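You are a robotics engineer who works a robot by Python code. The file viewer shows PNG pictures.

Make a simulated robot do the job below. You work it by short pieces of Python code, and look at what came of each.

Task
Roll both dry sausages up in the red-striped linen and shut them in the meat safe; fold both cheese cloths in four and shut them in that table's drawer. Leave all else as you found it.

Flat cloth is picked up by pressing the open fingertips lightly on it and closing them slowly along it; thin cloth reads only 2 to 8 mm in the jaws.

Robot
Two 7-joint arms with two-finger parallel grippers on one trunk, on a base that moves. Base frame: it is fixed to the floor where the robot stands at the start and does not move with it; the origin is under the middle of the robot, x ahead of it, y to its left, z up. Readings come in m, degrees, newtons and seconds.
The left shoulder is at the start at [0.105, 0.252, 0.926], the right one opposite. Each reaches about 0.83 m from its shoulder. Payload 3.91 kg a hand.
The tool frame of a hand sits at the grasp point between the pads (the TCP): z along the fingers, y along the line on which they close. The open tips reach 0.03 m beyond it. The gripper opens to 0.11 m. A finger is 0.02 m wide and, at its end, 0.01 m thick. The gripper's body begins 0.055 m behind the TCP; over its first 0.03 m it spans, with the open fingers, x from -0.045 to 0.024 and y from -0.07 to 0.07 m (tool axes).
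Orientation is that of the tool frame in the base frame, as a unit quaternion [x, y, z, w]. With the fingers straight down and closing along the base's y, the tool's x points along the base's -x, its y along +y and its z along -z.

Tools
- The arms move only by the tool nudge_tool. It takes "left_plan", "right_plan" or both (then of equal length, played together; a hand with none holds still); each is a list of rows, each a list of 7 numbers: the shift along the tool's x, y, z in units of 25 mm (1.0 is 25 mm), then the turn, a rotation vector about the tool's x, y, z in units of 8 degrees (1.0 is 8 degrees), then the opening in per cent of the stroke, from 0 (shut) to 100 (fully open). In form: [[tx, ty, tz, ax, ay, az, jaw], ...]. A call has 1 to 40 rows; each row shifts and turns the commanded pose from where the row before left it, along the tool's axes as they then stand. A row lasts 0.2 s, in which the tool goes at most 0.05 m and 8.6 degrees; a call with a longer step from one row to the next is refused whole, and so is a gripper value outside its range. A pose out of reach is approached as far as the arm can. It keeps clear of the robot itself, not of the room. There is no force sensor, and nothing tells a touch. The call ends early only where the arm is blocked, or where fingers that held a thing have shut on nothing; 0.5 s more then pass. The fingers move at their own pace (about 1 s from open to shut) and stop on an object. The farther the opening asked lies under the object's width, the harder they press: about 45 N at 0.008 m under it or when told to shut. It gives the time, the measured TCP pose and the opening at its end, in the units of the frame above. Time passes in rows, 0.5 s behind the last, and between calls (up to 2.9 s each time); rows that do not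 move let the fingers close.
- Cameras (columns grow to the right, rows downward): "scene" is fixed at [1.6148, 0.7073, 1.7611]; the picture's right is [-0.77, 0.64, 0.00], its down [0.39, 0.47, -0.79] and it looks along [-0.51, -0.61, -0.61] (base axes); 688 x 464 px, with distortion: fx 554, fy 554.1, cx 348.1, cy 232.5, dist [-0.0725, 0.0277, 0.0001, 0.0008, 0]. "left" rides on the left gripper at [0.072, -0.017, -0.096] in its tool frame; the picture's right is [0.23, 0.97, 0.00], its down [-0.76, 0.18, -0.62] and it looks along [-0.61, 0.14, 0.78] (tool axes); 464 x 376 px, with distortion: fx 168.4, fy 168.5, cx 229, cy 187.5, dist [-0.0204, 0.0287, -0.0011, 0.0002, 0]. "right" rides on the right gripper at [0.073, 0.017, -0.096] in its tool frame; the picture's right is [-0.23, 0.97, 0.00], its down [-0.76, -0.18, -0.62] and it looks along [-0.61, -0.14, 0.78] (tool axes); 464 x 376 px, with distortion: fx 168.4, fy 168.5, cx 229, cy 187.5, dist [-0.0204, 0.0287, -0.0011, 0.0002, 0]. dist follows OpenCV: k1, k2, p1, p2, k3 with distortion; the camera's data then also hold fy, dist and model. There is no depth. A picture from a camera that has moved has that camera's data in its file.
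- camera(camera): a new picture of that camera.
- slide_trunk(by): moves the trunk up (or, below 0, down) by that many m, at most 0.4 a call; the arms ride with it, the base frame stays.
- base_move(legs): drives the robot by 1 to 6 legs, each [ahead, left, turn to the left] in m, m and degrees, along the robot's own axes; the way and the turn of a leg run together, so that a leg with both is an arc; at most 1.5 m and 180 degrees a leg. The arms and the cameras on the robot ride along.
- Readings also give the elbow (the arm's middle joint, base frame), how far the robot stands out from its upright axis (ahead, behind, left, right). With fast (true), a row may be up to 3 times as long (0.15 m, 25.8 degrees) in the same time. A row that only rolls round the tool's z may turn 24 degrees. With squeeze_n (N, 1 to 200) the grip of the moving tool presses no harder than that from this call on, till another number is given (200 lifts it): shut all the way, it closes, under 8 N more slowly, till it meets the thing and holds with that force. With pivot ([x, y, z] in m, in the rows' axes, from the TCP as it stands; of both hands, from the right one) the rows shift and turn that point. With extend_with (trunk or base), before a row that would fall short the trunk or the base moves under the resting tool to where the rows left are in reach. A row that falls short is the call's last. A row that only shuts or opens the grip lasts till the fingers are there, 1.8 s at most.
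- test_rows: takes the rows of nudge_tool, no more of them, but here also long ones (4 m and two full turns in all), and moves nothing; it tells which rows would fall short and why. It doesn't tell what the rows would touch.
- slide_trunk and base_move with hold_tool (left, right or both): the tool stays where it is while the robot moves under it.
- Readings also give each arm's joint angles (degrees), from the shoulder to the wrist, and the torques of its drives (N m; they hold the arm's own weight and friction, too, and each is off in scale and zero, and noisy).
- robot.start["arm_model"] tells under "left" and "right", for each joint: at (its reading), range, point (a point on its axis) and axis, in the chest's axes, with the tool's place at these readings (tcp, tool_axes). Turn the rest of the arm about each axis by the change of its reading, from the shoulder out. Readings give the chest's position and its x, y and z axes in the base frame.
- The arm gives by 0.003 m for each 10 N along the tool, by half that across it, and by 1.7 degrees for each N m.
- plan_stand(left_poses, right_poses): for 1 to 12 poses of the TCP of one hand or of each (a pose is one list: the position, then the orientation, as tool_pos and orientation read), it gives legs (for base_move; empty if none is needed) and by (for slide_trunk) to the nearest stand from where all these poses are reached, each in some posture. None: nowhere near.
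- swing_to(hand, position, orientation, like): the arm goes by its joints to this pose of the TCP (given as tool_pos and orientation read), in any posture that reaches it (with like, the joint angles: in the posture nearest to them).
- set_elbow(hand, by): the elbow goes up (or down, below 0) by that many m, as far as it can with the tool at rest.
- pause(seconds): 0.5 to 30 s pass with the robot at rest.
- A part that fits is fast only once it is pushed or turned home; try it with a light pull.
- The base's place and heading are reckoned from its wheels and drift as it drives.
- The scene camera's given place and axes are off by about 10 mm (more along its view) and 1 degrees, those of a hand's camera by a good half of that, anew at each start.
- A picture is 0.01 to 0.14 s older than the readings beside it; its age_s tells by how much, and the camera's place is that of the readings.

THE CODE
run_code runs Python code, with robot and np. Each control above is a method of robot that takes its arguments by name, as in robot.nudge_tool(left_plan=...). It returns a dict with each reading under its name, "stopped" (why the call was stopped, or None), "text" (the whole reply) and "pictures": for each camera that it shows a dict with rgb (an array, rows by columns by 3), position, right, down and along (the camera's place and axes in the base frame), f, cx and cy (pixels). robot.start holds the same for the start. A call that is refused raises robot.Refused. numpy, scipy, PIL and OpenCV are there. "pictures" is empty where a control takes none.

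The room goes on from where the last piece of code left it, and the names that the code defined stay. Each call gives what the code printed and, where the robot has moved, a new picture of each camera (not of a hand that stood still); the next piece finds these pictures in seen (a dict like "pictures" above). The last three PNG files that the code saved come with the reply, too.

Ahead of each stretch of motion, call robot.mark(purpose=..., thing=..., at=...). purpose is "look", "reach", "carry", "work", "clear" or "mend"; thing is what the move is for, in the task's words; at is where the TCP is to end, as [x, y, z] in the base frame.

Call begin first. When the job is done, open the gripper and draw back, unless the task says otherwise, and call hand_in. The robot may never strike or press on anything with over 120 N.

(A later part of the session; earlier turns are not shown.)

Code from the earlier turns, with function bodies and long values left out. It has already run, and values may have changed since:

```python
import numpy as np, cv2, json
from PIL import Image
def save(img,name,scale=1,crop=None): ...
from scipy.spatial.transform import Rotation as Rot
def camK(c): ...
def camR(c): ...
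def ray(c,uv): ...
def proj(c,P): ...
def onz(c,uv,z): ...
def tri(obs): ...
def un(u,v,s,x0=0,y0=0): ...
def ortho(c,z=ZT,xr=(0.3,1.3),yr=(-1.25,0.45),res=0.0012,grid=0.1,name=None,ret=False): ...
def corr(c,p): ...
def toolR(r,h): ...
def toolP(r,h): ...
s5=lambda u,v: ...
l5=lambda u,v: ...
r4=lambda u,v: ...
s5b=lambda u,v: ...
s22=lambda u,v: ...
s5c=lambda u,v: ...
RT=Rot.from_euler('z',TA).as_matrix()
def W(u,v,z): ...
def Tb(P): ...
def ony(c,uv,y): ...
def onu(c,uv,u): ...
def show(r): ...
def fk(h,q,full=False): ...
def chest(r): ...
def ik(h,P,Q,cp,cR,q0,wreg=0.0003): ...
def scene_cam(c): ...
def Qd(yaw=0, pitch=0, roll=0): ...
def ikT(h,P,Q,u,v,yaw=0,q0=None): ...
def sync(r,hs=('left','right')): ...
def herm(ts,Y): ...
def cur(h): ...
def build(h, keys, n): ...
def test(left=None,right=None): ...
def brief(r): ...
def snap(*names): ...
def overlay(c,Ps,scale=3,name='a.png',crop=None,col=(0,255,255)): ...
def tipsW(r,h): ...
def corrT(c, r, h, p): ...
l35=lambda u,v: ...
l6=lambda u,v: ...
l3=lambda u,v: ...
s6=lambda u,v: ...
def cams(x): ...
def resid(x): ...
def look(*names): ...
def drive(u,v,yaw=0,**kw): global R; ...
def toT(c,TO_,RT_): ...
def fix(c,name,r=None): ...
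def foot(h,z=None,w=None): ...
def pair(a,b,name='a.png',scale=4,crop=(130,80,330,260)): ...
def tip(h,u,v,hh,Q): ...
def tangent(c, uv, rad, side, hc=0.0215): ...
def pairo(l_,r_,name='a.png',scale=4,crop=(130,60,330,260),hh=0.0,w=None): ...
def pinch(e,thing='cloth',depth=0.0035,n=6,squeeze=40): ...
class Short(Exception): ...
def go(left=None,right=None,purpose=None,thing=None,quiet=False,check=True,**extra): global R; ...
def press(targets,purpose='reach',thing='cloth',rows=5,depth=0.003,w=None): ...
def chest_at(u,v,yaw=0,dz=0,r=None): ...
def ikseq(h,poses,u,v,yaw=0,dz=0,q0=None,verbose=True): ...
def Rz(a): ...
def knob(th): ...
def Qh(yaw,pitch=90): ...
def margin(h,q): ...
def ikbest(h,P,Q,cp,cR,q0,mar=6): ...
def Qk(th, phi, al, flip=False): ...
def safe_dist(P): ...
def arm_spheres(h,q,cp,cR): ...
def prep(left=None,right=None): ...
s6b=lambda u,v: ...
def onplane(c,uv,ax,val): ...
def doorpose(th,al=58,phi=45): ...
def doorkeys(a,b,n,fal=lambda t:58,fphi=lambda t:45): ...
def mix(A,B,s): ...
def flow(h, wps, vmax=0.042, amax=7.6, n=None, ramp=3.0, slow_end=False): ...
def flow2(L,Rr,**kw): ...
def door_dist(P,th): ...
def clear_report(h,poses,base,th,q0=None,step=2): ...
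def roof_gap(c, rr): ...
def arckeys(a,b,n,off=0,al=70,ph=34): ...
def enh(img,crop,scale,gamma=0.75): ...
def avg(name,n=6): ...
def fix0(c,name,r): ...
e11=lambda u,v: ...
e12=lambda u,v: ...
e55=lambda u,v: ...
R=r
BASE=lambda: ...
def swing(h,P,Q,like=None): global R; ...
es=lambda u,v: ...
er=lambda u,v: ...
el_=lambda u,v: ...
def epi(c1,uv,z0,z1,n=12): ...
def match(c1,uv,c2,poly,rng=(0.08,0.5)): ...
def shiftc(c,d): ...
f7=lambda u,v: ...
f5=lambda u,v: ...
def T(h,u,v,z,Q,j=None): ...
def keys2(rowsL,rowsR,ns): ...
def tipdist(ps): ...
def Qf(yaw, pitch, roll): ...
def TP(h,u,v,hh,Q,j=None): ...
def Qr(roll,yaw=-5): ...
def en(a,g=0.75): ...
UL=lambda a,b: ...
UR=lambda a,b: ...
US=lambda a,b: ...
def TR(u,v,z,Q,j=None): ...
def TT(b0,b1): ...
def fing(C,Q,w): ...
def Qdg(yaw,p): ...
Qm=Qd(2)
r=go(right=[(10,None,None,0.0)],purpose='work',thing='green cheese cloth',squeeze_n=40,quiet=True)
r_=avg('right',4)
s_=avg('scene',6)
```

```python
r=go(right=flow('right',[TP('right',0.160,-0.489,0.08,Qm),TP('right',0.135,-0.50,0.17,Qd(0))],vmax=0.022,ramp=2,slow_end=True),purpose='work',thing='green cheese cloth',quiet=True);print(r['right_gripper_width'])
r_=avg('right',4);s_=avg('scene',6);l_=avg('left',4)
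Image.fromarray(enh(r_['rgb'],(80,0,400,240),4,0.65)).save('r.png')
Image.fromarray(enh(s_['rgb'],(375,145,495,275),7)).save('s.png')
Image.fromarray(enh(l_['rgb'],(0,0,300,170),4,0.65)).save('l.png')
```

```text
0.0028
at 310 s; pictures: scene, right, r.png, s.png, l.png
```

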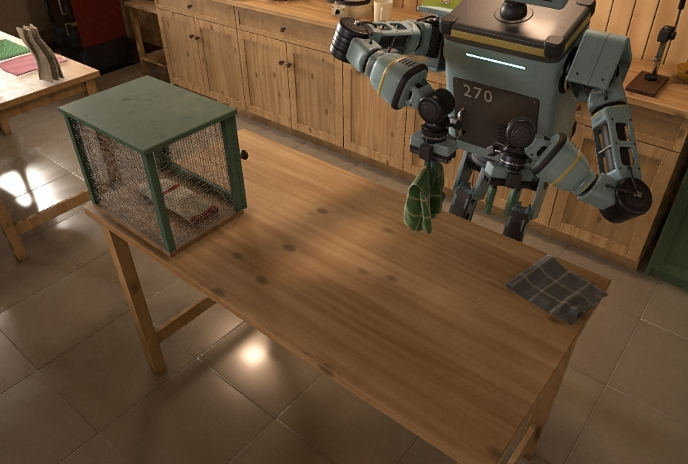

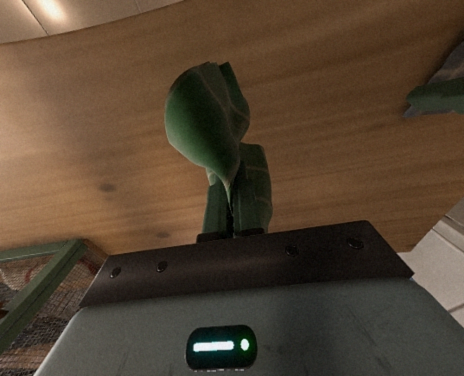

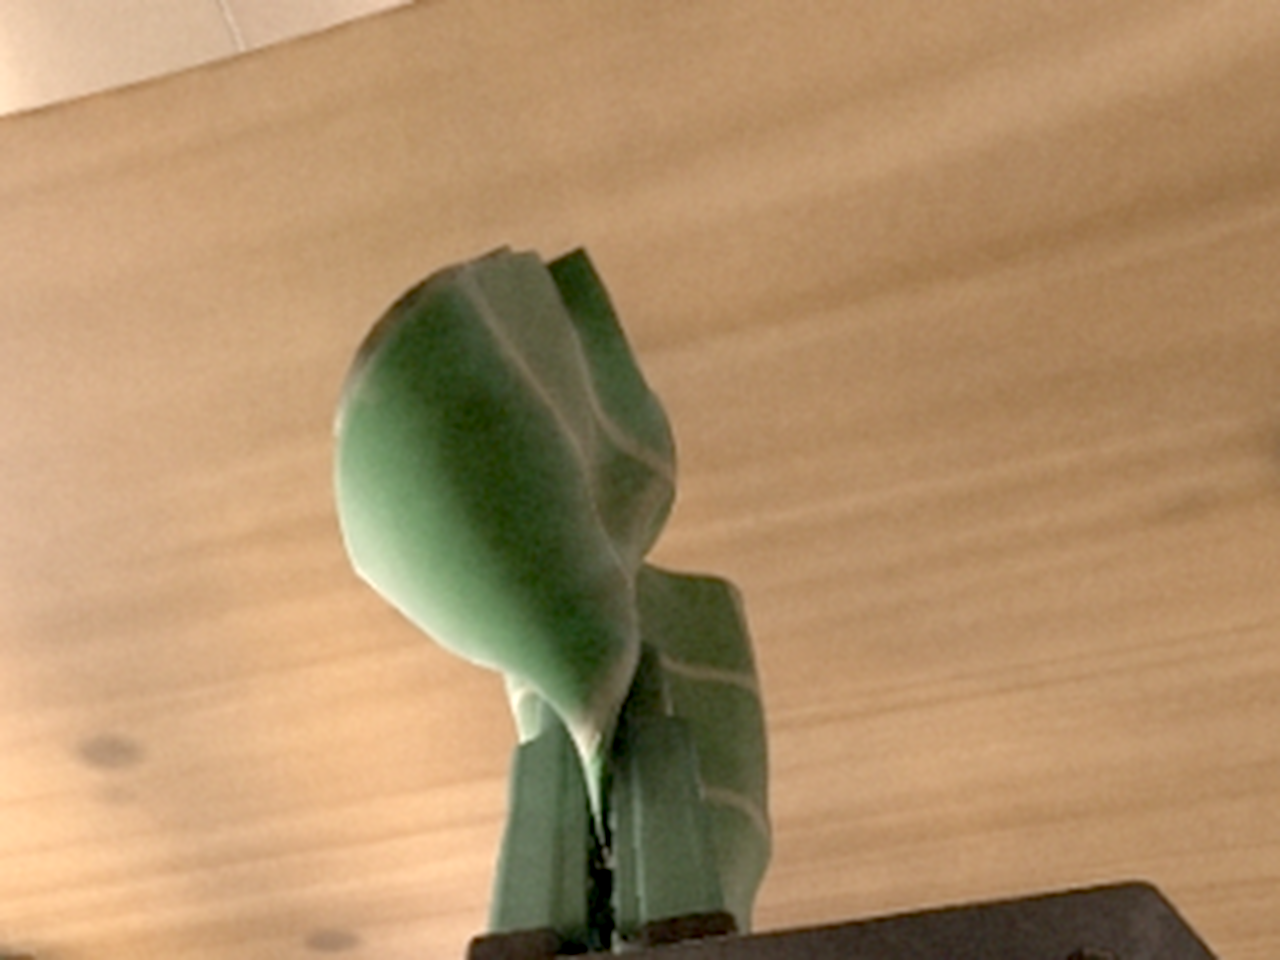

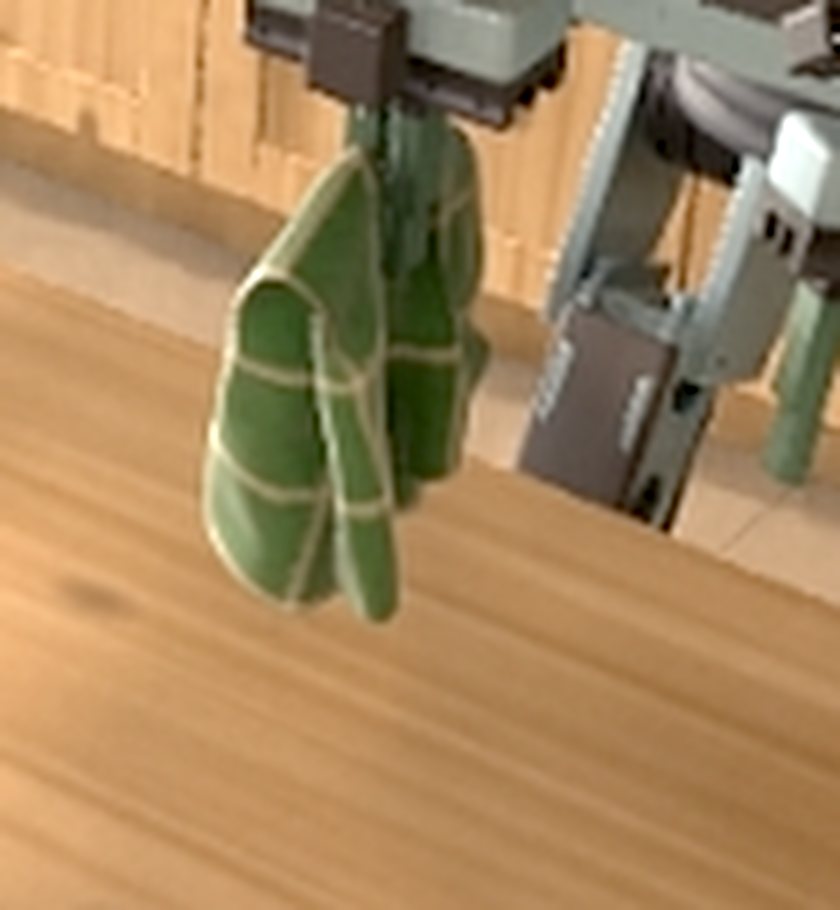

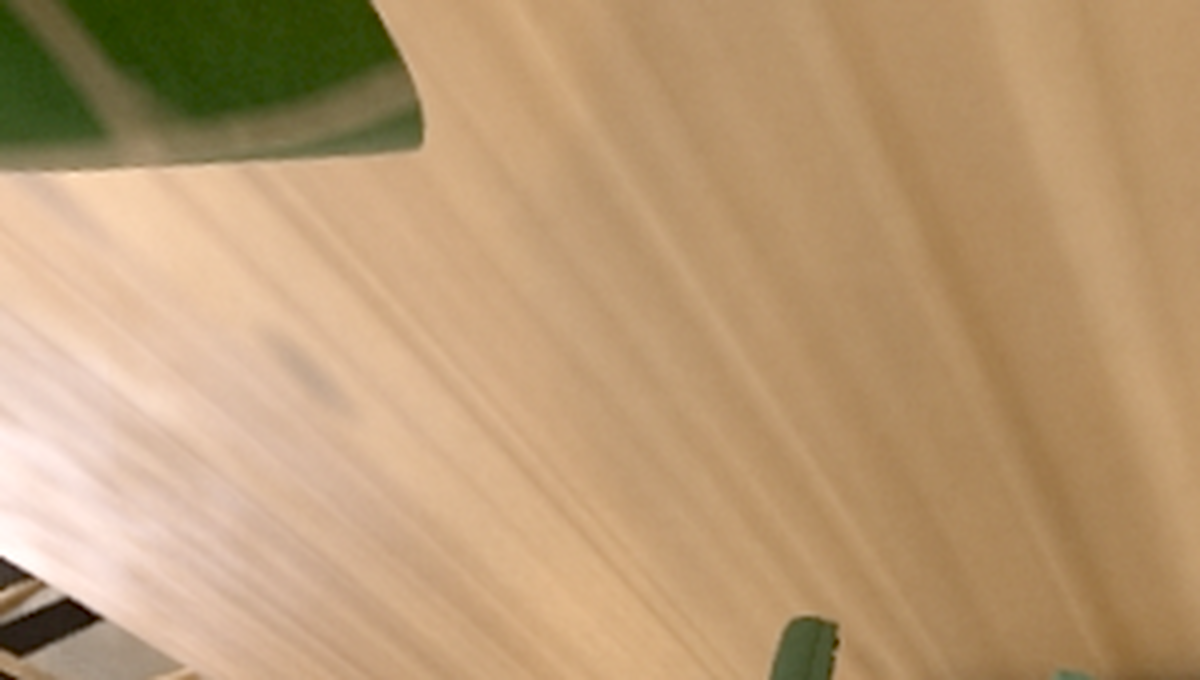

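```python
robot.mark(purpose='reach',thing='drawer',at=[float(a) for a in W(-0.20,-0.29,0.958)])
r=drive(-0.55,-0.455,0)
r_=avg('right',4);l_=avg('left',4)
Image.fromarray(enh(l_['rgb'],(0,0,464,280),3,0.65)).save('l.png')
Image.fromarray(enh(r_['rgb'],(0,0,464,280),3,0.65)).save('r.png')
```

```text
stopped: None t 312.8
left [-0.2011 -0.2858  0.9582] err [0. 0. 0.] 0.0 jaw 0.0452 q [52.4, 36.0, -50.5, 136.7, -136.4, 114.9, -64.5] tq [14.32, 1.38, 6.62, 2.76, -0.46, -0.1, -0.1] elbow [-0.33 -0.02  1.01]
right [-0.1585 -0.476   1.0053] err [0. 0. 0.] 0.0 jaw 0.0028 q [119.0, 16.0, -109.0, 107.6, -82.3, 71.8, -92.1] tq [21.78, 0.96, 11.38, -1.56, -0.05, 0.02, 0.03] elbow [-0.2  -0.77  1.29]
base [-0.5506 -0.449 ] 0.0 trunk [-0.476, 0.038]
at 313 s; pictures: scene, right, left, l.png, r.png
```

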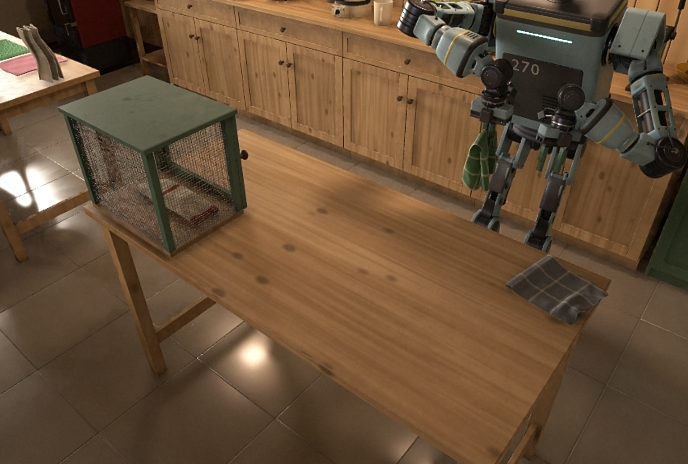

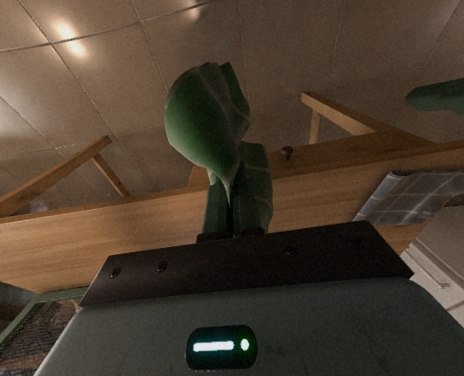

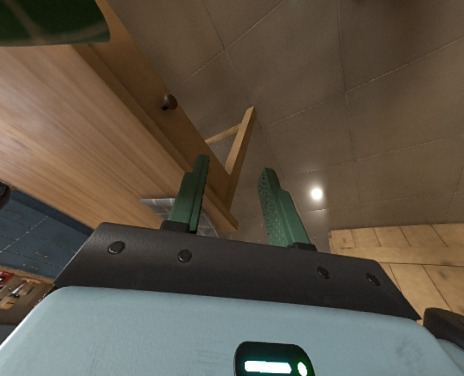

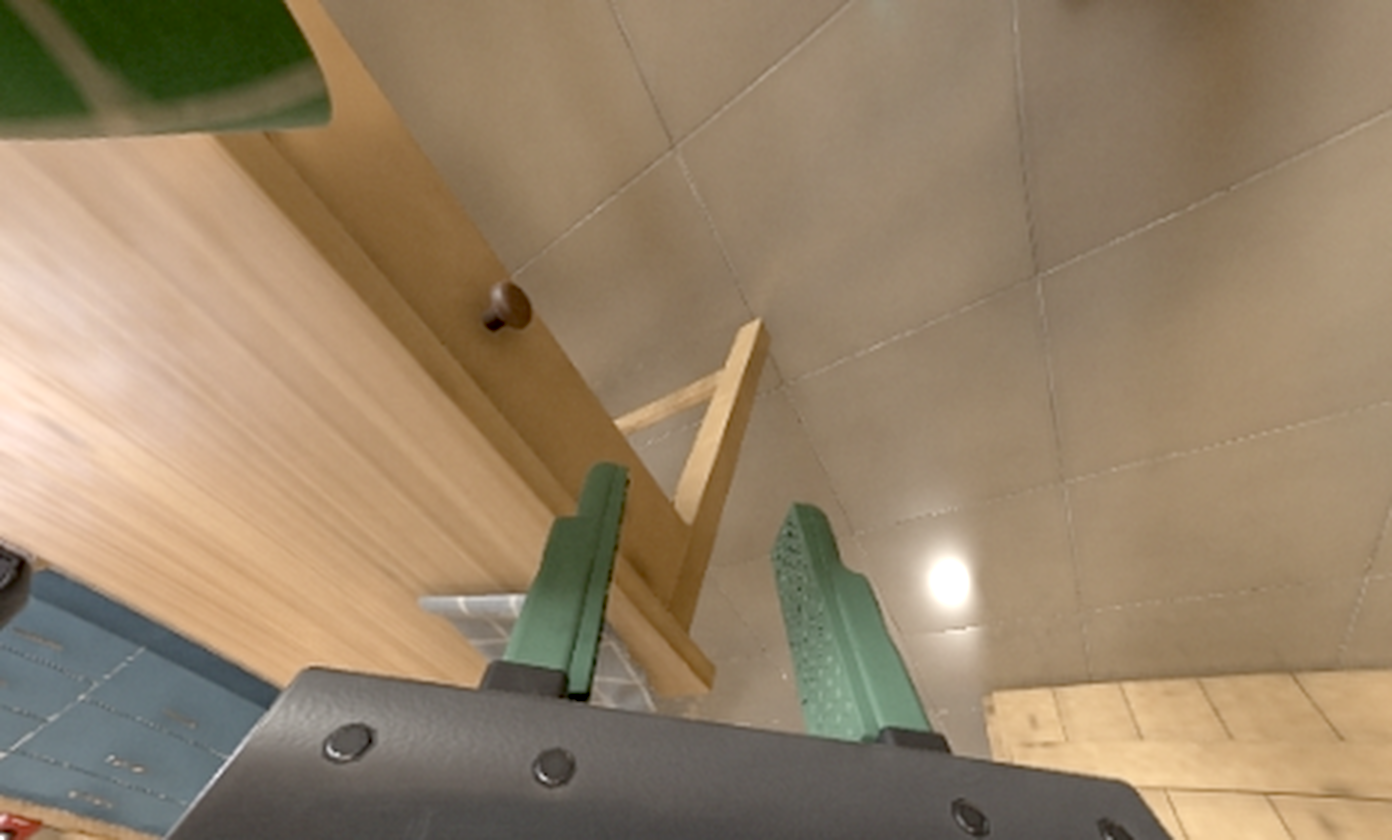

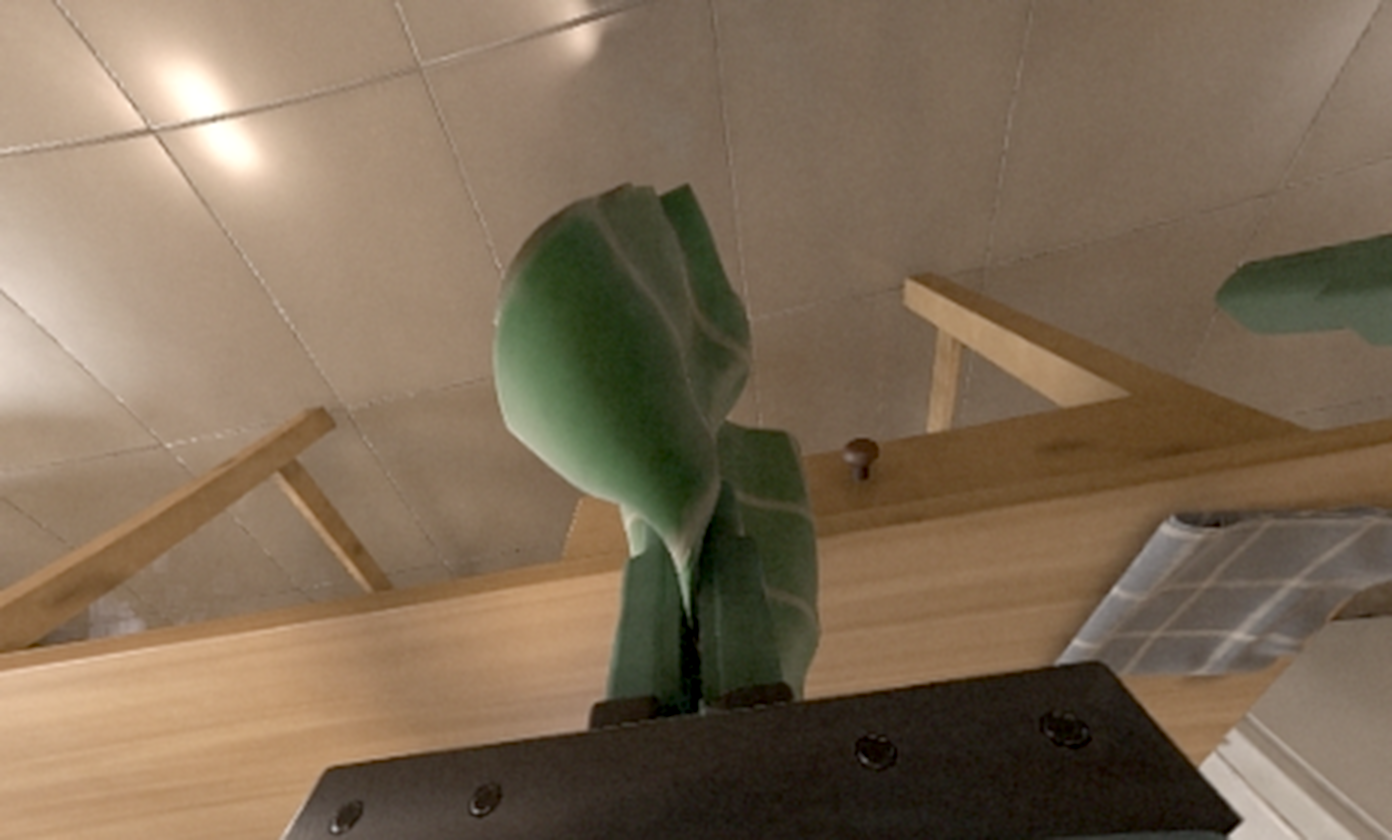

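```python
U3=lambda a,b:un(a,b,3)
l0=l_
rc=shiftc(r_,[0,0.005,-0.006])
K,e=tri([(l_,U3(511,305)),(rc,U3(861,452))]);print('knob',K,e)
print('stem base',tri([(l_,U3(492,323)),(rc,U3(861,476))]))
print('bottom-left',tri([(l_,U3(688,525)),(rc,U3(1128,395))]))
print('table edge',onz(l_,U3(215,138),0.799),onz(l_,U3(600,612),0.799),onz(r_,U3(620,570),0.805),onz(r_,U3(1000,505),0.805))
print('drawer right',[onplane(r_,U3(*p),0,0.015).round(3) for p in ((582,497),(562,560))])
print('left cam front',[onplane(l_,U3(*p),0,0.015).round(3) for p in ((688,525),(400,115),(268,135),(215,138))])
def Qk(p,ro): return Rot.from_euler('x',ro,degrees=True).as_matrix()@Qd(0,p)
for p0,p1,ro in ((50,35,-30),(50,50,-30),(55,40,-20),(50,30,-40),(60,45,-30)):
    Q0,Q1=Qk(p0,ro),Qk(p1,ro)
    L=[(K-0.10*Q0[:,2],Q0,0.052),(K-0.017*Q0[:,2],Q0,0.052),(K+[-0.14,0,0]-0.017*mix(Q0,Q1,.5)[:,2],mix(Q0,Q1,.5),0.052),(K+[-0.29,0,0]-0.017*Q1[:,2],Q1,0.052)]
    k=dict(left=flow('left',L));print(p0,p1,ro,len(k['left']));t=test(**k)
```

```text
knob [-0.0197 -0.3527  0.7044] [0.001, 0.001]
stem base (array([ 0.0072, -0.3513,  0.6992]), [0.0007, 0.0007])
bottom-left (array([ 0.0247, -0.0827,  0.6242]), [0.0016, 0.0016])
table edge [-0.0163 -0.4655  0.799 ] [ 0.0294 -0.1423  0.799 ] [-0.013  -0.5614  0.805 ] [-0.0098 -0.2885  0.805 ]
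drawer right [array([ 0.015, -0.631,  0.628]), array([ 0.015, -0.632,  0.738])]
left cam front [array([ 0.015, -0.092,  0.64 ]), array([ 0.015, -0.478,  0.625]), array([ 0.015, -0.478,  0.739]), array([ 0.015, -0.48 ,  0.769])]
50 35 -30 19
left hand would fall short: row 5, 6, 7, 8, 9, 10, 11, 15, 16, 17, 18, 19 (row 5: joint 5 at its end (1 is at the shoulder); short by 0.012 m and 4.0 degrees; another posture of the arm reaches the last pose; with extend_with the robot looks for a place from which the rows are in reach)
50 50 -30 19
left hand would fall short: row 5, 6, 7, 8, 9, 10, 11, 12, 13, 16, 17, 18, 19 (row 5: joint 5 at its end (1 is at the shoulder); short by 0.012 m and 4.0 degrees; another posture of the arm reaches the last pose; with extend_with the robot looks for a place from which the rows are in reach)
55 40 -20 19
left hand would fall short: row 6, 7, 8, 9, 11, 16, 17, 18, 19 (row 6: joint 3, 5 at its end (1 is at the shoulder); short by 0.025 m and 7.0 degrees; another posture of the arm reaches the last pose; with extend_with the robot looks for a place from which the rows are in reach)
50 30 -40 19
left hand would fall short: row 5, 6, 7, 8, 9, 10, 11, 15, 16, 17, 18, 19 (row 5: joint 5 at its end (1 is at the shoulder); short by 0.019 m and 6.0 degrees; another posture of the arm reaches the last pose; with extend_with the robot looks for a place from which the rows are in reach)
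60 45 -30 20
left hand would fall short: row 5, 6, 7, 8, 9, 10, 16, 17, 18, 19, 20 (row 5: joint 5 at its end (1 is at the shoulder); short by 0.018 m and 6.0 degrees; another posture of the arm reaches the last pose; with extend_with the robot looks for a place from which the rows are in reach)
at 315 s; pictures: scene
```

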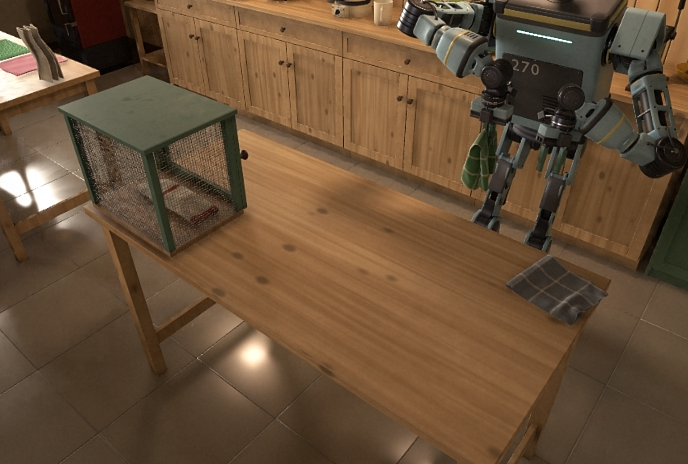

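```python
K=np.array([-0.0197,-0.3527,0.702])
for dz in (0,-0.12):
  cp,cR=chest_at(-0.5506,-0.449,0,dz)
  for ro in (0,-25,-50,-75):
    for p in (35,45,60):
      out=[];q=np.array([60,20,-60,90,-130,50,-90.])
      for du in (0,-0.14,-0.28):
        Q=Qk(p,ro);P=K+[du,0,0]-0.017*Q[:,2]
        q,e=ikbest('left',P,Q,cp,cR,q,3);out.append((q.round(0).astype(int).tolist(),round(float(e),1)))
      print(dz,ro,p,out)
```

```text
0 0 35 [([71, 19, -102, 77, -161, 55, -89], 0.0), ([90, 8, -144, 101, -161, 65, -41], 0.2), ([80, 4, -144, 114, -161, 88, -34], 1.9)]
0 0 45 [([90, 4, -144, 77, -161, 52, -46], 0.5), ([88, 4, -144, 99, -161, 75, -39], 2.3), ([77, 0, -144, 111, -161, 98, -32], 3.7)]
0 0 60 [([86, -1, -144, 72, -161, 65, -44], 3.9), ([83, -1, -144, 94, -161, 89, -36], 5.3), ([71, -4, -144, 104, -161, 110, -30], 6.5)]
0 -25 35 [([50, 27, -70, 78, -160, 34, -107], 0.0), ([1, 1, -13, 102, -161, 48, -169], 1.3), ([-21, 6, -15, 115, -161, 38, -169], 1.9)]
0 -25 45 [([21, -1, -12, 78, -161, 35, -169], 1.1), ([-2, 2, -14, 100, -161, 33, -169], 1.9), ([-24, 7, -17, 112, -161, 22, -169], 2.6)]
0 -25 60 [([18, -1, -14, 73, -161, 12, -169], 2.0), ([-5, 2, -16, 94, -161, 9, -169], 2.8), ([-24, 7, -19, 103, -161, -3, -169], 3.5)]
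0 -50 35 [([42, 26, -58, 69, -97, 13, -165], 0.0), ([11, 27, -36, 95, -129, 20, -152], 0.0), ([-13, 28, -31, 108, -138, 14, -155], 0.0)]
0 -50 45 [([37, 25, -55, 71, -155, 5, -111], 0.0), ([7, 25, -36, 95, -161, 10, -125], 0.0), ([-17, 23, -29, 106, -161, 4, -139], 0.0)]
0 -50 60 [([22, 8, -28, 70, -161, 0, -134], 0.0), ([-2, 9, -23, 90, -161, -1, -144], 0.0), ([-22, 11, -24, 99, -161, -12, -150], 0.0)]
0 -75 35 [([54, 24, -89, 48, -150, -37, -76], 0.0), ([34, 38, -76, 79, -145, -27, -99], 0.0), ([14, 43, -69, 92, -141, -28, -117], 0.0)]
0 -75 45 [([44, 24, -72, 54, -149, -29, -89], 0.0), ([23, 34, -62, 81, -139, -24, -113], 0.0), ([3, 38, -58, 92, -138, -30, -127], 0.0)]
0 -75 60 [([32, 16, -50, 57, -143, -25, -112], 0.0), ([9, 22, -43, 80, -139, -25, -127], 0.0), ([-9, 25, -44, 89, -141, -34, -134], 0.0)]
-0.12 0 35 [([72, 28, -81, 101, -161, 77, -103], 0.0), ([92, 26, -119, 124, -161, 85, -64], 0.0), ([94, 7, -139, 137, -161, 104, -33], 0.0)]
-0.12 0 45 [([103, 20, -127, 103, -161, 68, -61], 0.0), ([108, 7, -144, 124, -161, 86, -33], 0.1), ([93, -1, -144, 134, -161, 112, -25], 0.9)]
-0.12 0 60 [([110, 4, -144, 101, -161, 77, -39], 2.2), ([103, 0, -144, 119, -161, 102, -30], 2.7), ([93, -3, -144, 130, -161, 112, -25], 5.4)]
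-0.12 -25 35 [([63, 37, -72, 104, -156, 51, -100], 0.0), ([14, 21, -26, 126, -161, 66, -139], 2.2), ([-24, 4, -13, 140, -161, 55, -169], 3.0)]
-0.12 -25 45 [([33, 20, -32, 104, -161, 53, -136], 2.2), ([-2, 0, -11, 125, -161, 53, -169], 3.1), ([-28, 7, -14, 136, -161, 37, -169], 3.7)]
-0.12 -25 60 [([17, -2, -11, 102, -161, 34, -169], 3.5), ([-7, 2, -13, 121, -161, 28, -169], 4.1), ([-31, 8, -17, 129, -161, 11, -169], 4.9)]
-0.12 -50 35 [([53, 40, -63, 99, -141, 23, -107], 0.0), ([22, 43, -46, 121, -161, 30, -104], 0.0), ([-16, 33, -26, 134, -161, 28, -131], 0.0)]
-0.12 -50 45 [([38, 33, -46, 101, -161, 26, -104], 0.0), ([4, 24, -26, 122, -161, 31, -128], 0.0), ([-25, 20, -21, 132, -161, 20, -145], 0.0)]
-0.12 -50 60 [([17, 3, -16, 101, -161, 25, -144], 0.0), ([-7, 3, -16, 119, -161, 20, -152], 0.0), ([-31, 9, -20, 126, -161, 3, -157], 0.0)]
-0.12 -75 35 [([60, 42, -79, 87, -144, -14, -85], 0.0), ([32, 50, -63, 109, -124, -9, -122], 0.0), ([7, 54, -57, 121, -119, -16, -143], 0.0)]
-0.12 -75 45 [([41, 36, -55, 91, -142, -5, -101], 0.0), ([11, 37, -39, 111, -150, -1, -110], 0.0), ([-14, 38, -34, 121, -155, -10, -120], 0.0)]
-0.12 -75 60 [([22, 17, -29, 94, -155, 3, -113], 0.0), ([-2, 18, -25, 111, -160, -1, -118], 0.0), ([-24, 21, -27, 118, -161, -15, -126], 0.0)]
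at 315 s; pictures: none, as the robot has not moved
```

```python
for p0,ro in ((42,-50),(42,-56),(42,-62),(45,-68)):
    Q0=Qk(p0,ro);Qa=mix(Qd(25,10,-30),Q0,0.35)
    L=[(np.array([-0.15,-0.27,0.84]),Qa,0.052),(K-0.10*Q0[:,2],Q0,0.052),(K-0.017*Q0[:,2],Q0,0.052),(K+[-0.14,0,0]-0.017*Q0[:,2],Q0,0.052),(K+[-0.29,0,0]-0.017*Q0[:,2],Q0,0.052)]
    k=dict(left=flow('left',L));print(p0,ro,len(k['left']));t=test(**k)
```

```text
42 -50 20
every row is in reach
42 -56 20
every row is in reach
42 -62 21
every row is in reach
45 -68 21
every row is in reach
at 315 s; pictures: scene
```

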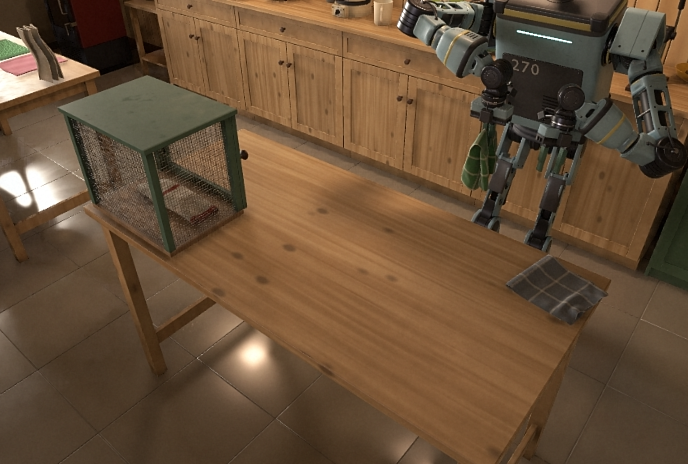

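```python
Q0=Qk(43,-50);Qa=mix(Qd(25,10,-30),Q0,0.35)
L=[(np.array([-0.16,-0.27,0.85]),Qa,0.052),(K-0.075*Q0[:,2],Q0,0.052)]
Rr=[TP('right',-0.14,-0.56,0.17,Qd(0))]
k=flow2(L,Rr,slow_end=True);t=test(**k)
if 'every row' in t['text']:
    r=go(**k,purpose='reach',thing='drawer')
    l_=avg('left',6)
    overlay(l_,[K,K-0.017*Q0[:,2]],4,'l.png',(100,20,380,260))
```

```text
every row is in reach
stopped: None t 317.7
left [-0.071  -0.3106  0.7369] err [-0.0001  0.0001 -0.0004] 0.2 jaw 0.052 q [28.9, 32.7, -48.5, 86.3, -143.2, 10.7, -124.1] tq [12.92, 2.95, 5.8, 4.94, -0.1, -0.89, -0.05] elbow [-0.43 -0.04  0.94]
right [-0.1399 -0.5597  1.0053] err [0.0001 0.0003 0.0003] 0.2 jaw 0.0028 q [119.9, 29.6, -111.2, 112.4, -83.9, 72.5, -100.3] tq [21.45, 0.4, 11.53, -1.48, 0.09, 0.08, -0.01] elbow [-0.22 -0.84  1.29]
base [-0.5509 -0.449 ] 0.0 trunk [-0.476, 0.038]
at 318 s; pictures: scene, right, left, l.png
```

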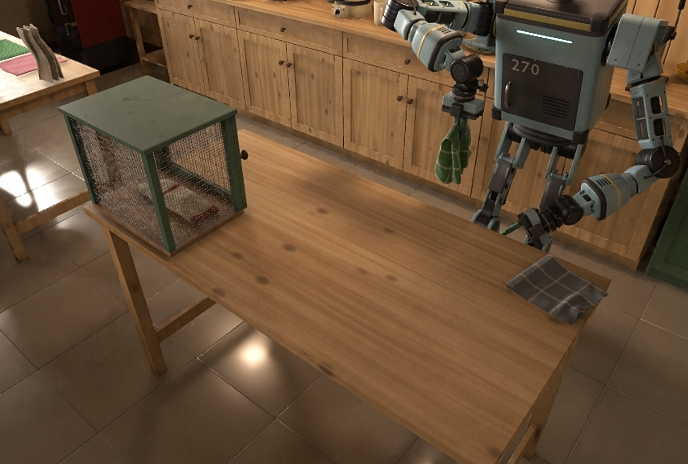

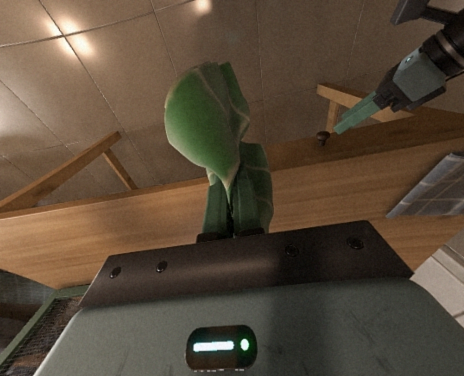

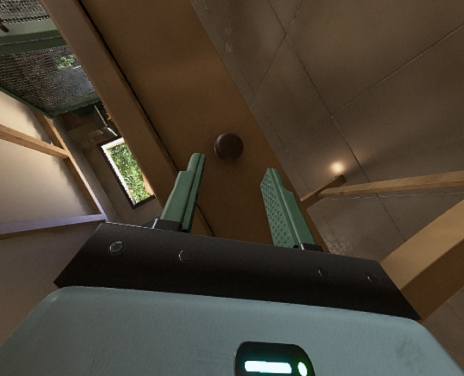

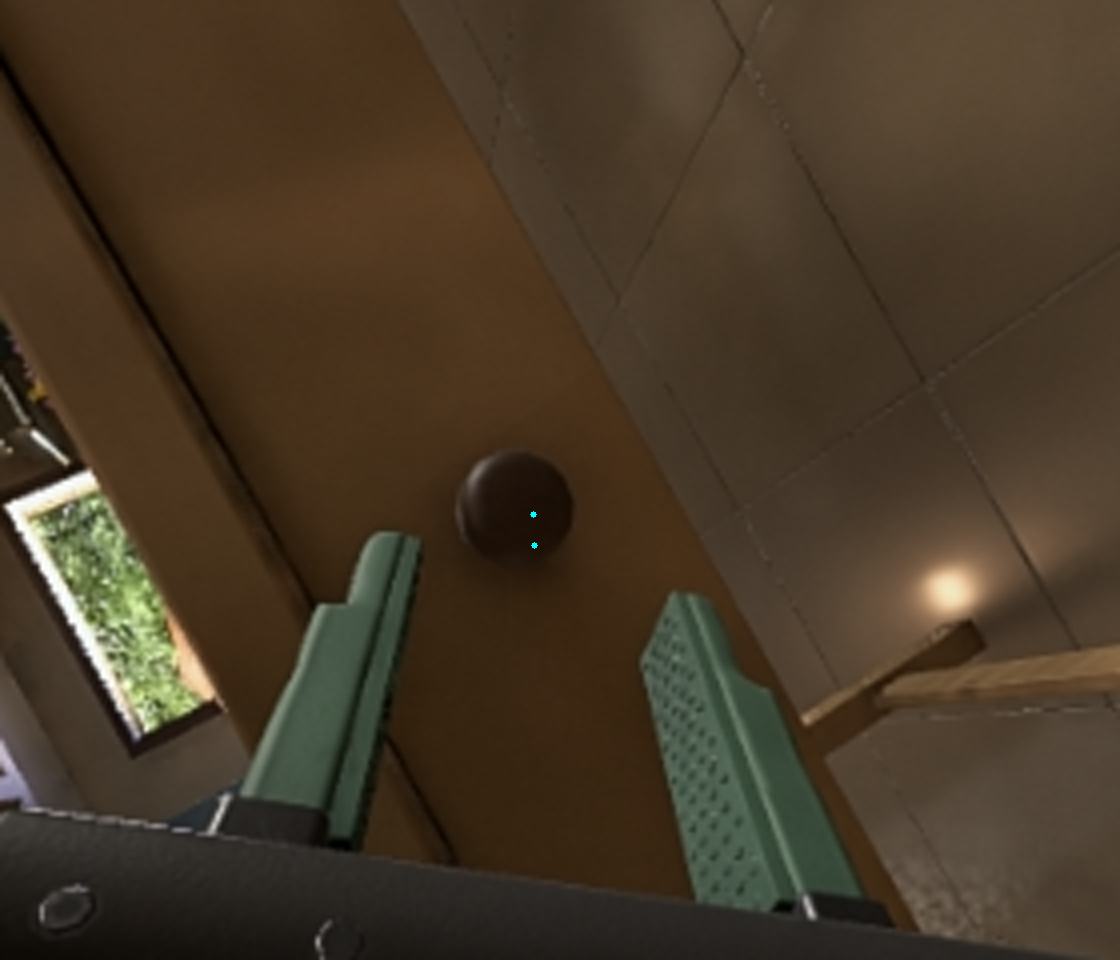

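```python
K2,e=tri([(l0,U3(511,305)),(l_,un(515,508,4,100,20))]);print(K2,e,K2-K)
K2=K2+[0.001,0,0]
r=go(left=[(4,K2-0.016*Q0[:,2],Q0,0.05)],purpose='reach',thing='drawer',quiet=True)
l1=look('left')
r=go(left=[(3,None,None,0.0)],purpose='reach',thing='drawer',squeeze_n=25)
l_=avg('left',3)
Image.fromarray(np.hstack([enh(l1['rgb'],(150,90,320,260),4,0.7),enh(l_['rgb'],(150,90,320,260),4,0.7)])).save('l.png')
```

```text
[-0.0231 -0.3543  0.7069] [0.0012, 0.0012] [-0.0034 -0.0016  0.0049]
stopped: None t 321.3
left [-0.0332 -0.3458  0.7146] err [-0.0002 -0.0005  0.0001] 0.2 jaw 0.0308 q [37.3, 25.4, -55.3, 72.8, -140.4, 6.7, -125.1] tq [15.26, 1.28, 5.47, 4.57, -0.07, -0.95, -0.09] elbow [-0.39 -0.08  0.94]
right [-0.1399 -0.5597  1.0053] err [0.0001 0.0003 0.0003] 0.1 jaw 0.0028 q [119.9, 29.6, -111.2, 112.4, -83.9, 72.5, -100.3] tq [21.41, -0.06, 11.43, -1.42, 0.06, 0.06, 0.0] elbow [-0.22 -0.84  1.29]
base [-0.5509 -0.449 ] 0.0 trunk [-0.476, 0.038]
at 321 s; pictures: scene, left, l.png
```

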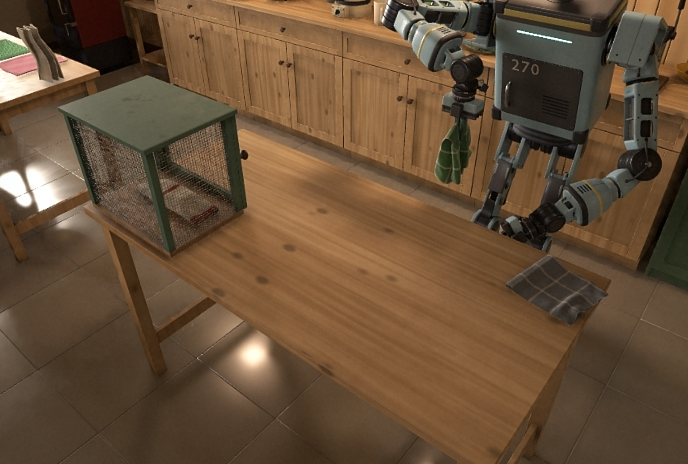

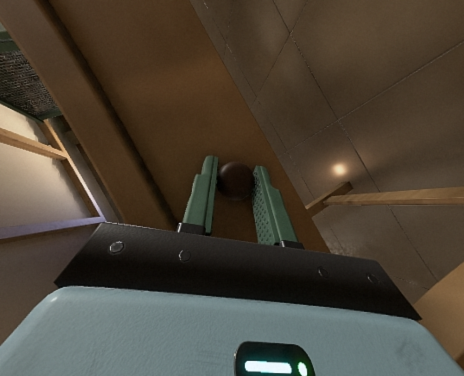

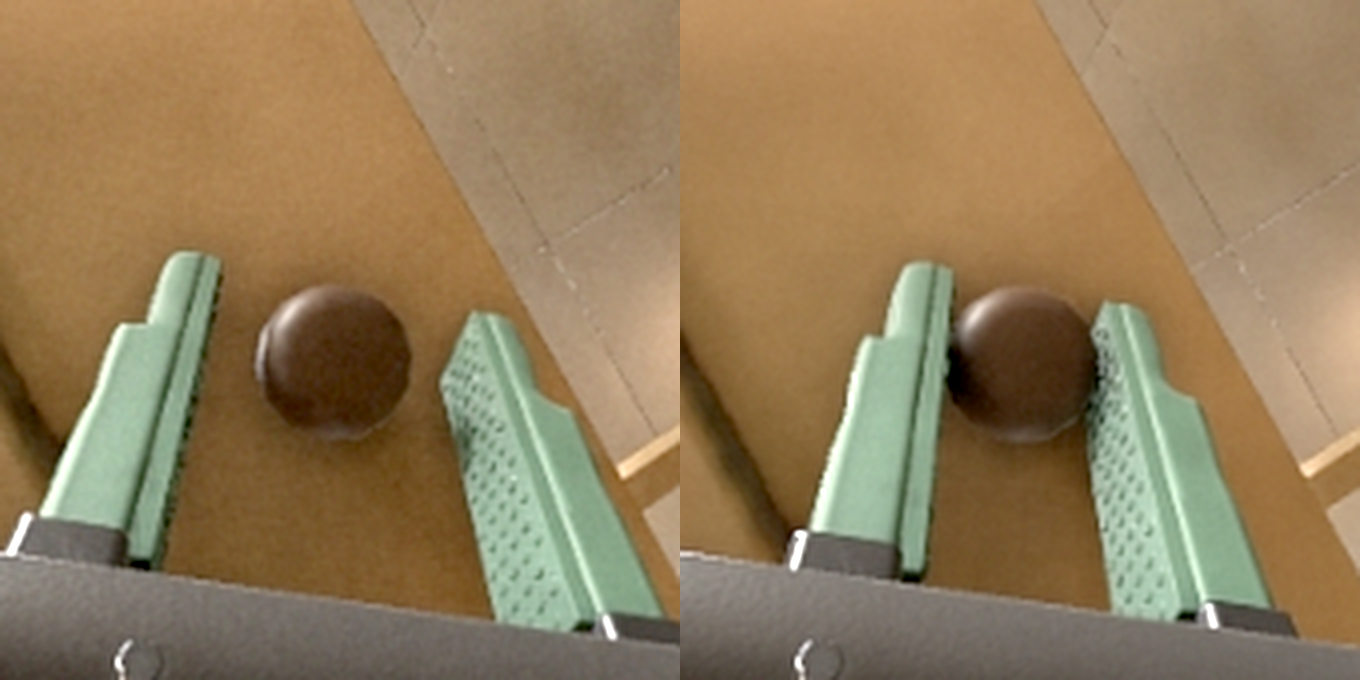

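```python
Pk=cur('left')[0].copy()
r=go(left=flow('left',[(Pk+[-0.27,0.002,0],Q0,None)],vmax=0.026,slow_end=True),purpose='work',thing='drawer')
r_=avg('right',4);l_=avg('left',3);s_=avg('scene',3)
Image.fromarray(enh(r_['rgb'],(0,0,464,280),3,0.65)).save('r.png')
Image.fromarray(enh(s_['rgb'],(380,90,688,330),4,0.7)).save('s.png')
```

```text
stopped: None t 324.4
left [-0.3016 -0.343   0.7166] err [0.0015 0.0003 0.0021] 0.4 jaw 0.0308 q [-15.4, 23.8, -28.9, 107.4, -151.8, 7.5, -146.6] tq [-4.06, 1.52, -0.77, 3.73, -0.17, 0.31, -0.11] elbow [-0.66 -0.08  0.94]
right [-0.1399 -0.5598  1.0051] err [0.0001 0.0002 0.0001] 0.1 jaw 0.0028 q [119.8, 29.6, -111.2, 112.4, -83.9, 72.5, -100.3] tq [21.94, 0.06, 11.45, -1.41, 0.06, 0.08, 0.01] elbow [-0.22 -0.84  1.29]
base [-0.5509 -0.449 ] 0.0 trunk [-0.476, 0.038]
at 324 s; pictures: scene, left, r.png, s.png
```

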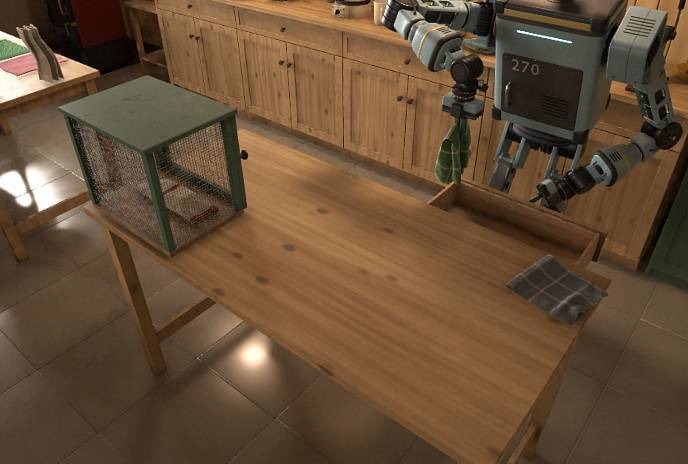

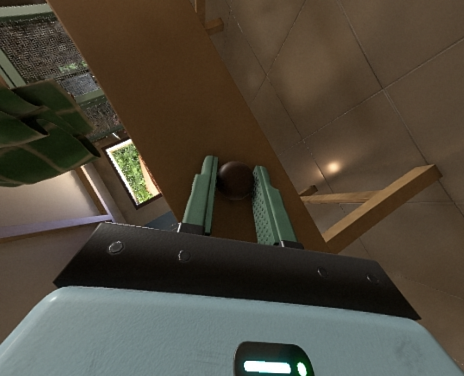

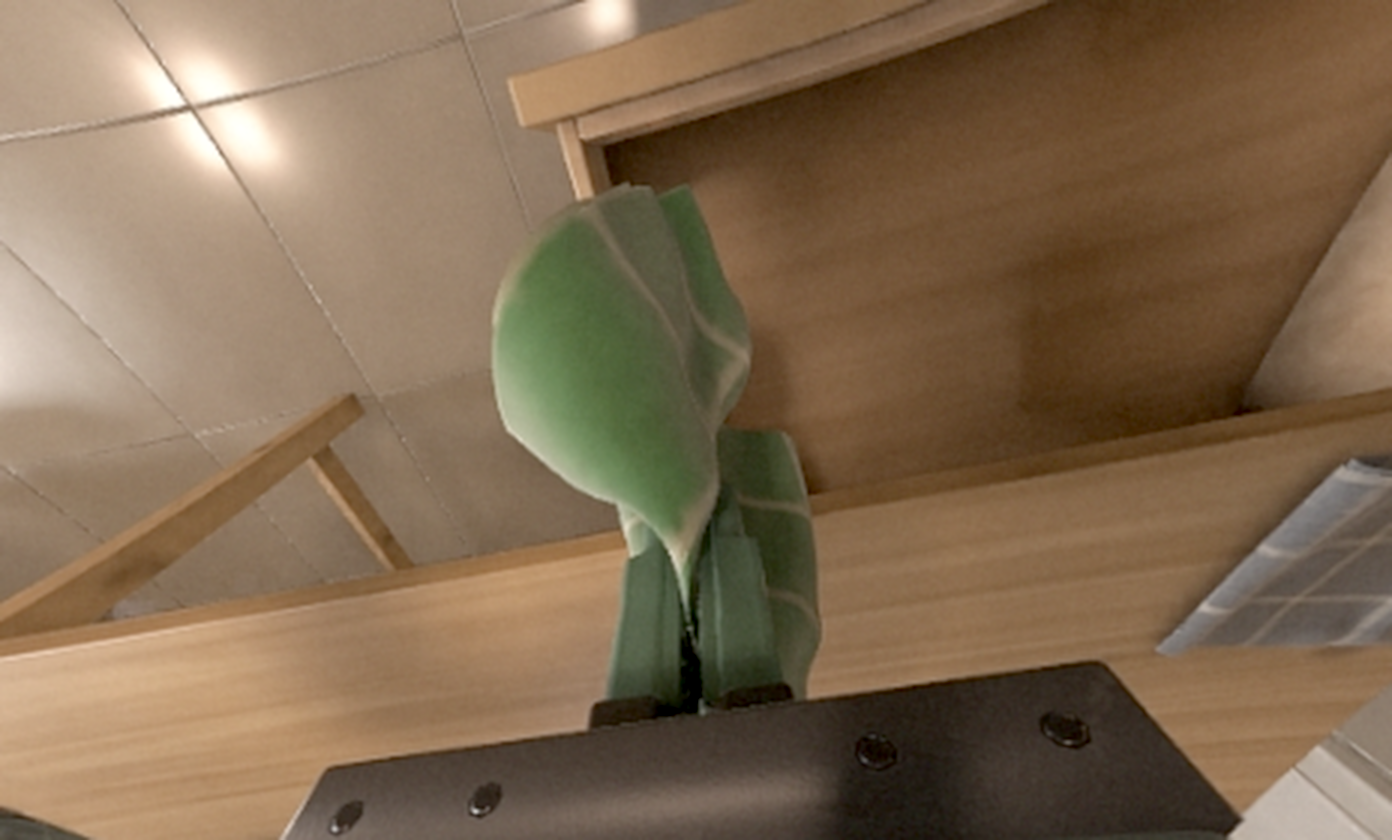

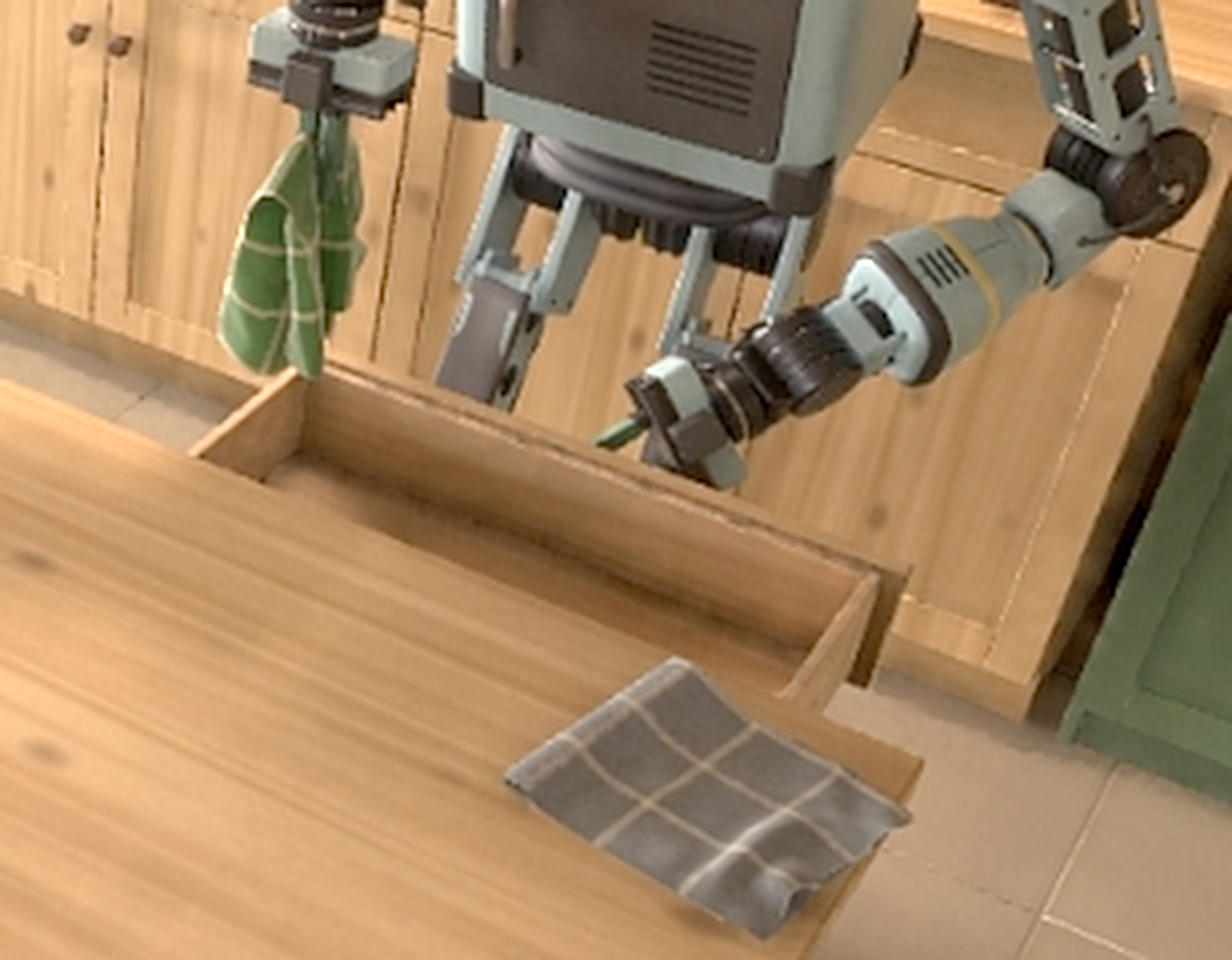

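```python
US=lambda a,b:un(a,b,4,380,90)
P,Q=Tb(toolP(R,'right')),RT.T@toolR(R,'right')
sc=shiftc(s_,[-0.010,-0.006,0.010])
for nm,a,b in (('floor corner R',(606,149),(303,451)),('inner top R',(580,136),(306,377))):
    print(nm,tri([(r_,U3(*a)),(sc,US(*b))]))
print('panel top corners',[onz(r_,U3(*p),z).round(3) for z in (0.765,0.775) for p in ((508,78),(522,127))])
for z in (0.645,0.655,0.665):
    print(z,[onz(r_,U3(*p),z).round(3) for p in ((606,149),(1040,8),(1243,408),(1390,150))])
print('scene',[onz(sc,US(*p),0.76).round(3) for p in ((306,377),(195,452),(868,573),(778,695),(912,567))])
print('table edge',onz(r_,U3(620,549),0.805),onz(r_,U3(1300,424),0.805),onz(sc,US(192,453),0.805),onz(sc,US(922,760),0.805))
print(onz(r_,U3(1345,462),0.815),onz(r_,U3(1158,652),0.81))
```

```text
floor corner R (array([-0.2368, -0.5879,  0.6859]), [0.0027, 0.0027])
inner top R (array([-0.2408, -0.5938,  0.7572]), [0.0003, 0.0003])
panel top corners [array([-0.267, -0.619,  0.765]), array([-0.25 , -0.62 ,  0.765]), array([-0.265, -0.617,  0.775]), array([-0.249, -0.618,  0.775])]
0.645 [array([-0.237, -0.595,  0.645]), array([-0.234, -0.319,  0.645]), array([ 0.075, -0.084,  0.645]), array([-0.1  , -0.088,  0.645])]
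0.655 [array([-0.237, -0.594,  0.655]), array([-0.234, -0.324,  0.655]), array([ 0.068, -0.094,  0.655]), array([-0.102, -0.098,  0.655])]
0.665 [array([-0.237, -0.593,  0.665]), array([-0.233, -0.329,  0.665]), array([ 0.062, -0.104,  0.665]), array([-0.105, -0.108,  0.665])]
scene [array([-0.237, -0.592,  0.76 ]), array([-0.079, -0.606,  0.76 ]), array([-0.259, -0.114,  0.76 ]), array([-0.074, -0.117,  0.76 ]), array([-0.288, -0.089,  0.76 ])]
table edge [-0.0144 -0.6399  0.805 ] [-0.0088 -0.2107  0.805 ] [-0.0165 -0.5744  0.805 ] [-0.0085 -0.0066  0.805 ]
[ 0.0184 -0.1859  0.815 ] [ 0.1947 -0.2222  0.81  ]
at 324 s; pictures: none, as the robot has not moved
```

```python
r0=r_
Pk=cur('left')[0].copy()
r=go(left=[(2,Pk+[0.001,0,0.001],None,0.052)],purpose='clear',thing='drawer',quiet=True,squeeze_n=40)
L=[(Pk-0.045*Q0[:,2],Q0,0.052),(np.array([-0.30,-0.22,0.87]),Qd(5,18,-32),0.05),TP('left',-0.02,-0.12,0.12,Qd(-8,5,-5),0.05)]
Rr=[TR(-0.12,-0.545,0.93,Qd(0)),TR(-0.118,-0.54,0.835,Qd(0))]
k=flow2(L,Rr,slow_end=True);t=test(**k)
if 'every row' in t['text']:
    r=go(**k,purpose='carry',thing='green cheese cloth')
    r_=avg('right',4);l_=avg('left',4);s_=avg('scene',3)
    Image.fromarray(enh(r_['rgb'],(0,0,464,280),3,0.65)).save('r.png')
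    Image.fromarray(enh(l_['rgb'],(0,0,464,280),3,0.65)).save('l.png')
    Image.fromarray(enh(s_['rgb'],(380,90,688,330),4,0.7)).save('s.png')
```

```text
every row is in reach
stopped: None t 329.1
left [-0.0219 -0.1183  0.9489] err [ 0.0007 -0.0009  0.0001] 0.3 jaw 0.0518 q [65.1, 44.8, -42.2, 89.3, -116.6, 97.5, -158.6] tq [20.96, 3.39, 8.58, 2.55, -0.17, -0.17, -0.06] elbow [-0.31  0.02  1.08]
right [-0.1179 -0.5396  0.8652] err [0.0001 0.0004 0.0002] 0.2 jaw 0.0028 q [104.8, 21.1, -118.2, 98.3, -95.7, 62.0, -101.0] tq [22.66, 0.23, 10.9, 0.05, 0.06, 0.09, 0.02] elbow [-0.2 -0.8  1.2]
base [-0.5509 -0.449 ] 0.0 trunk [-0.476, 0.038]
at 329 s; pictures: scene, right, left, r.png, l.png, s.png
```

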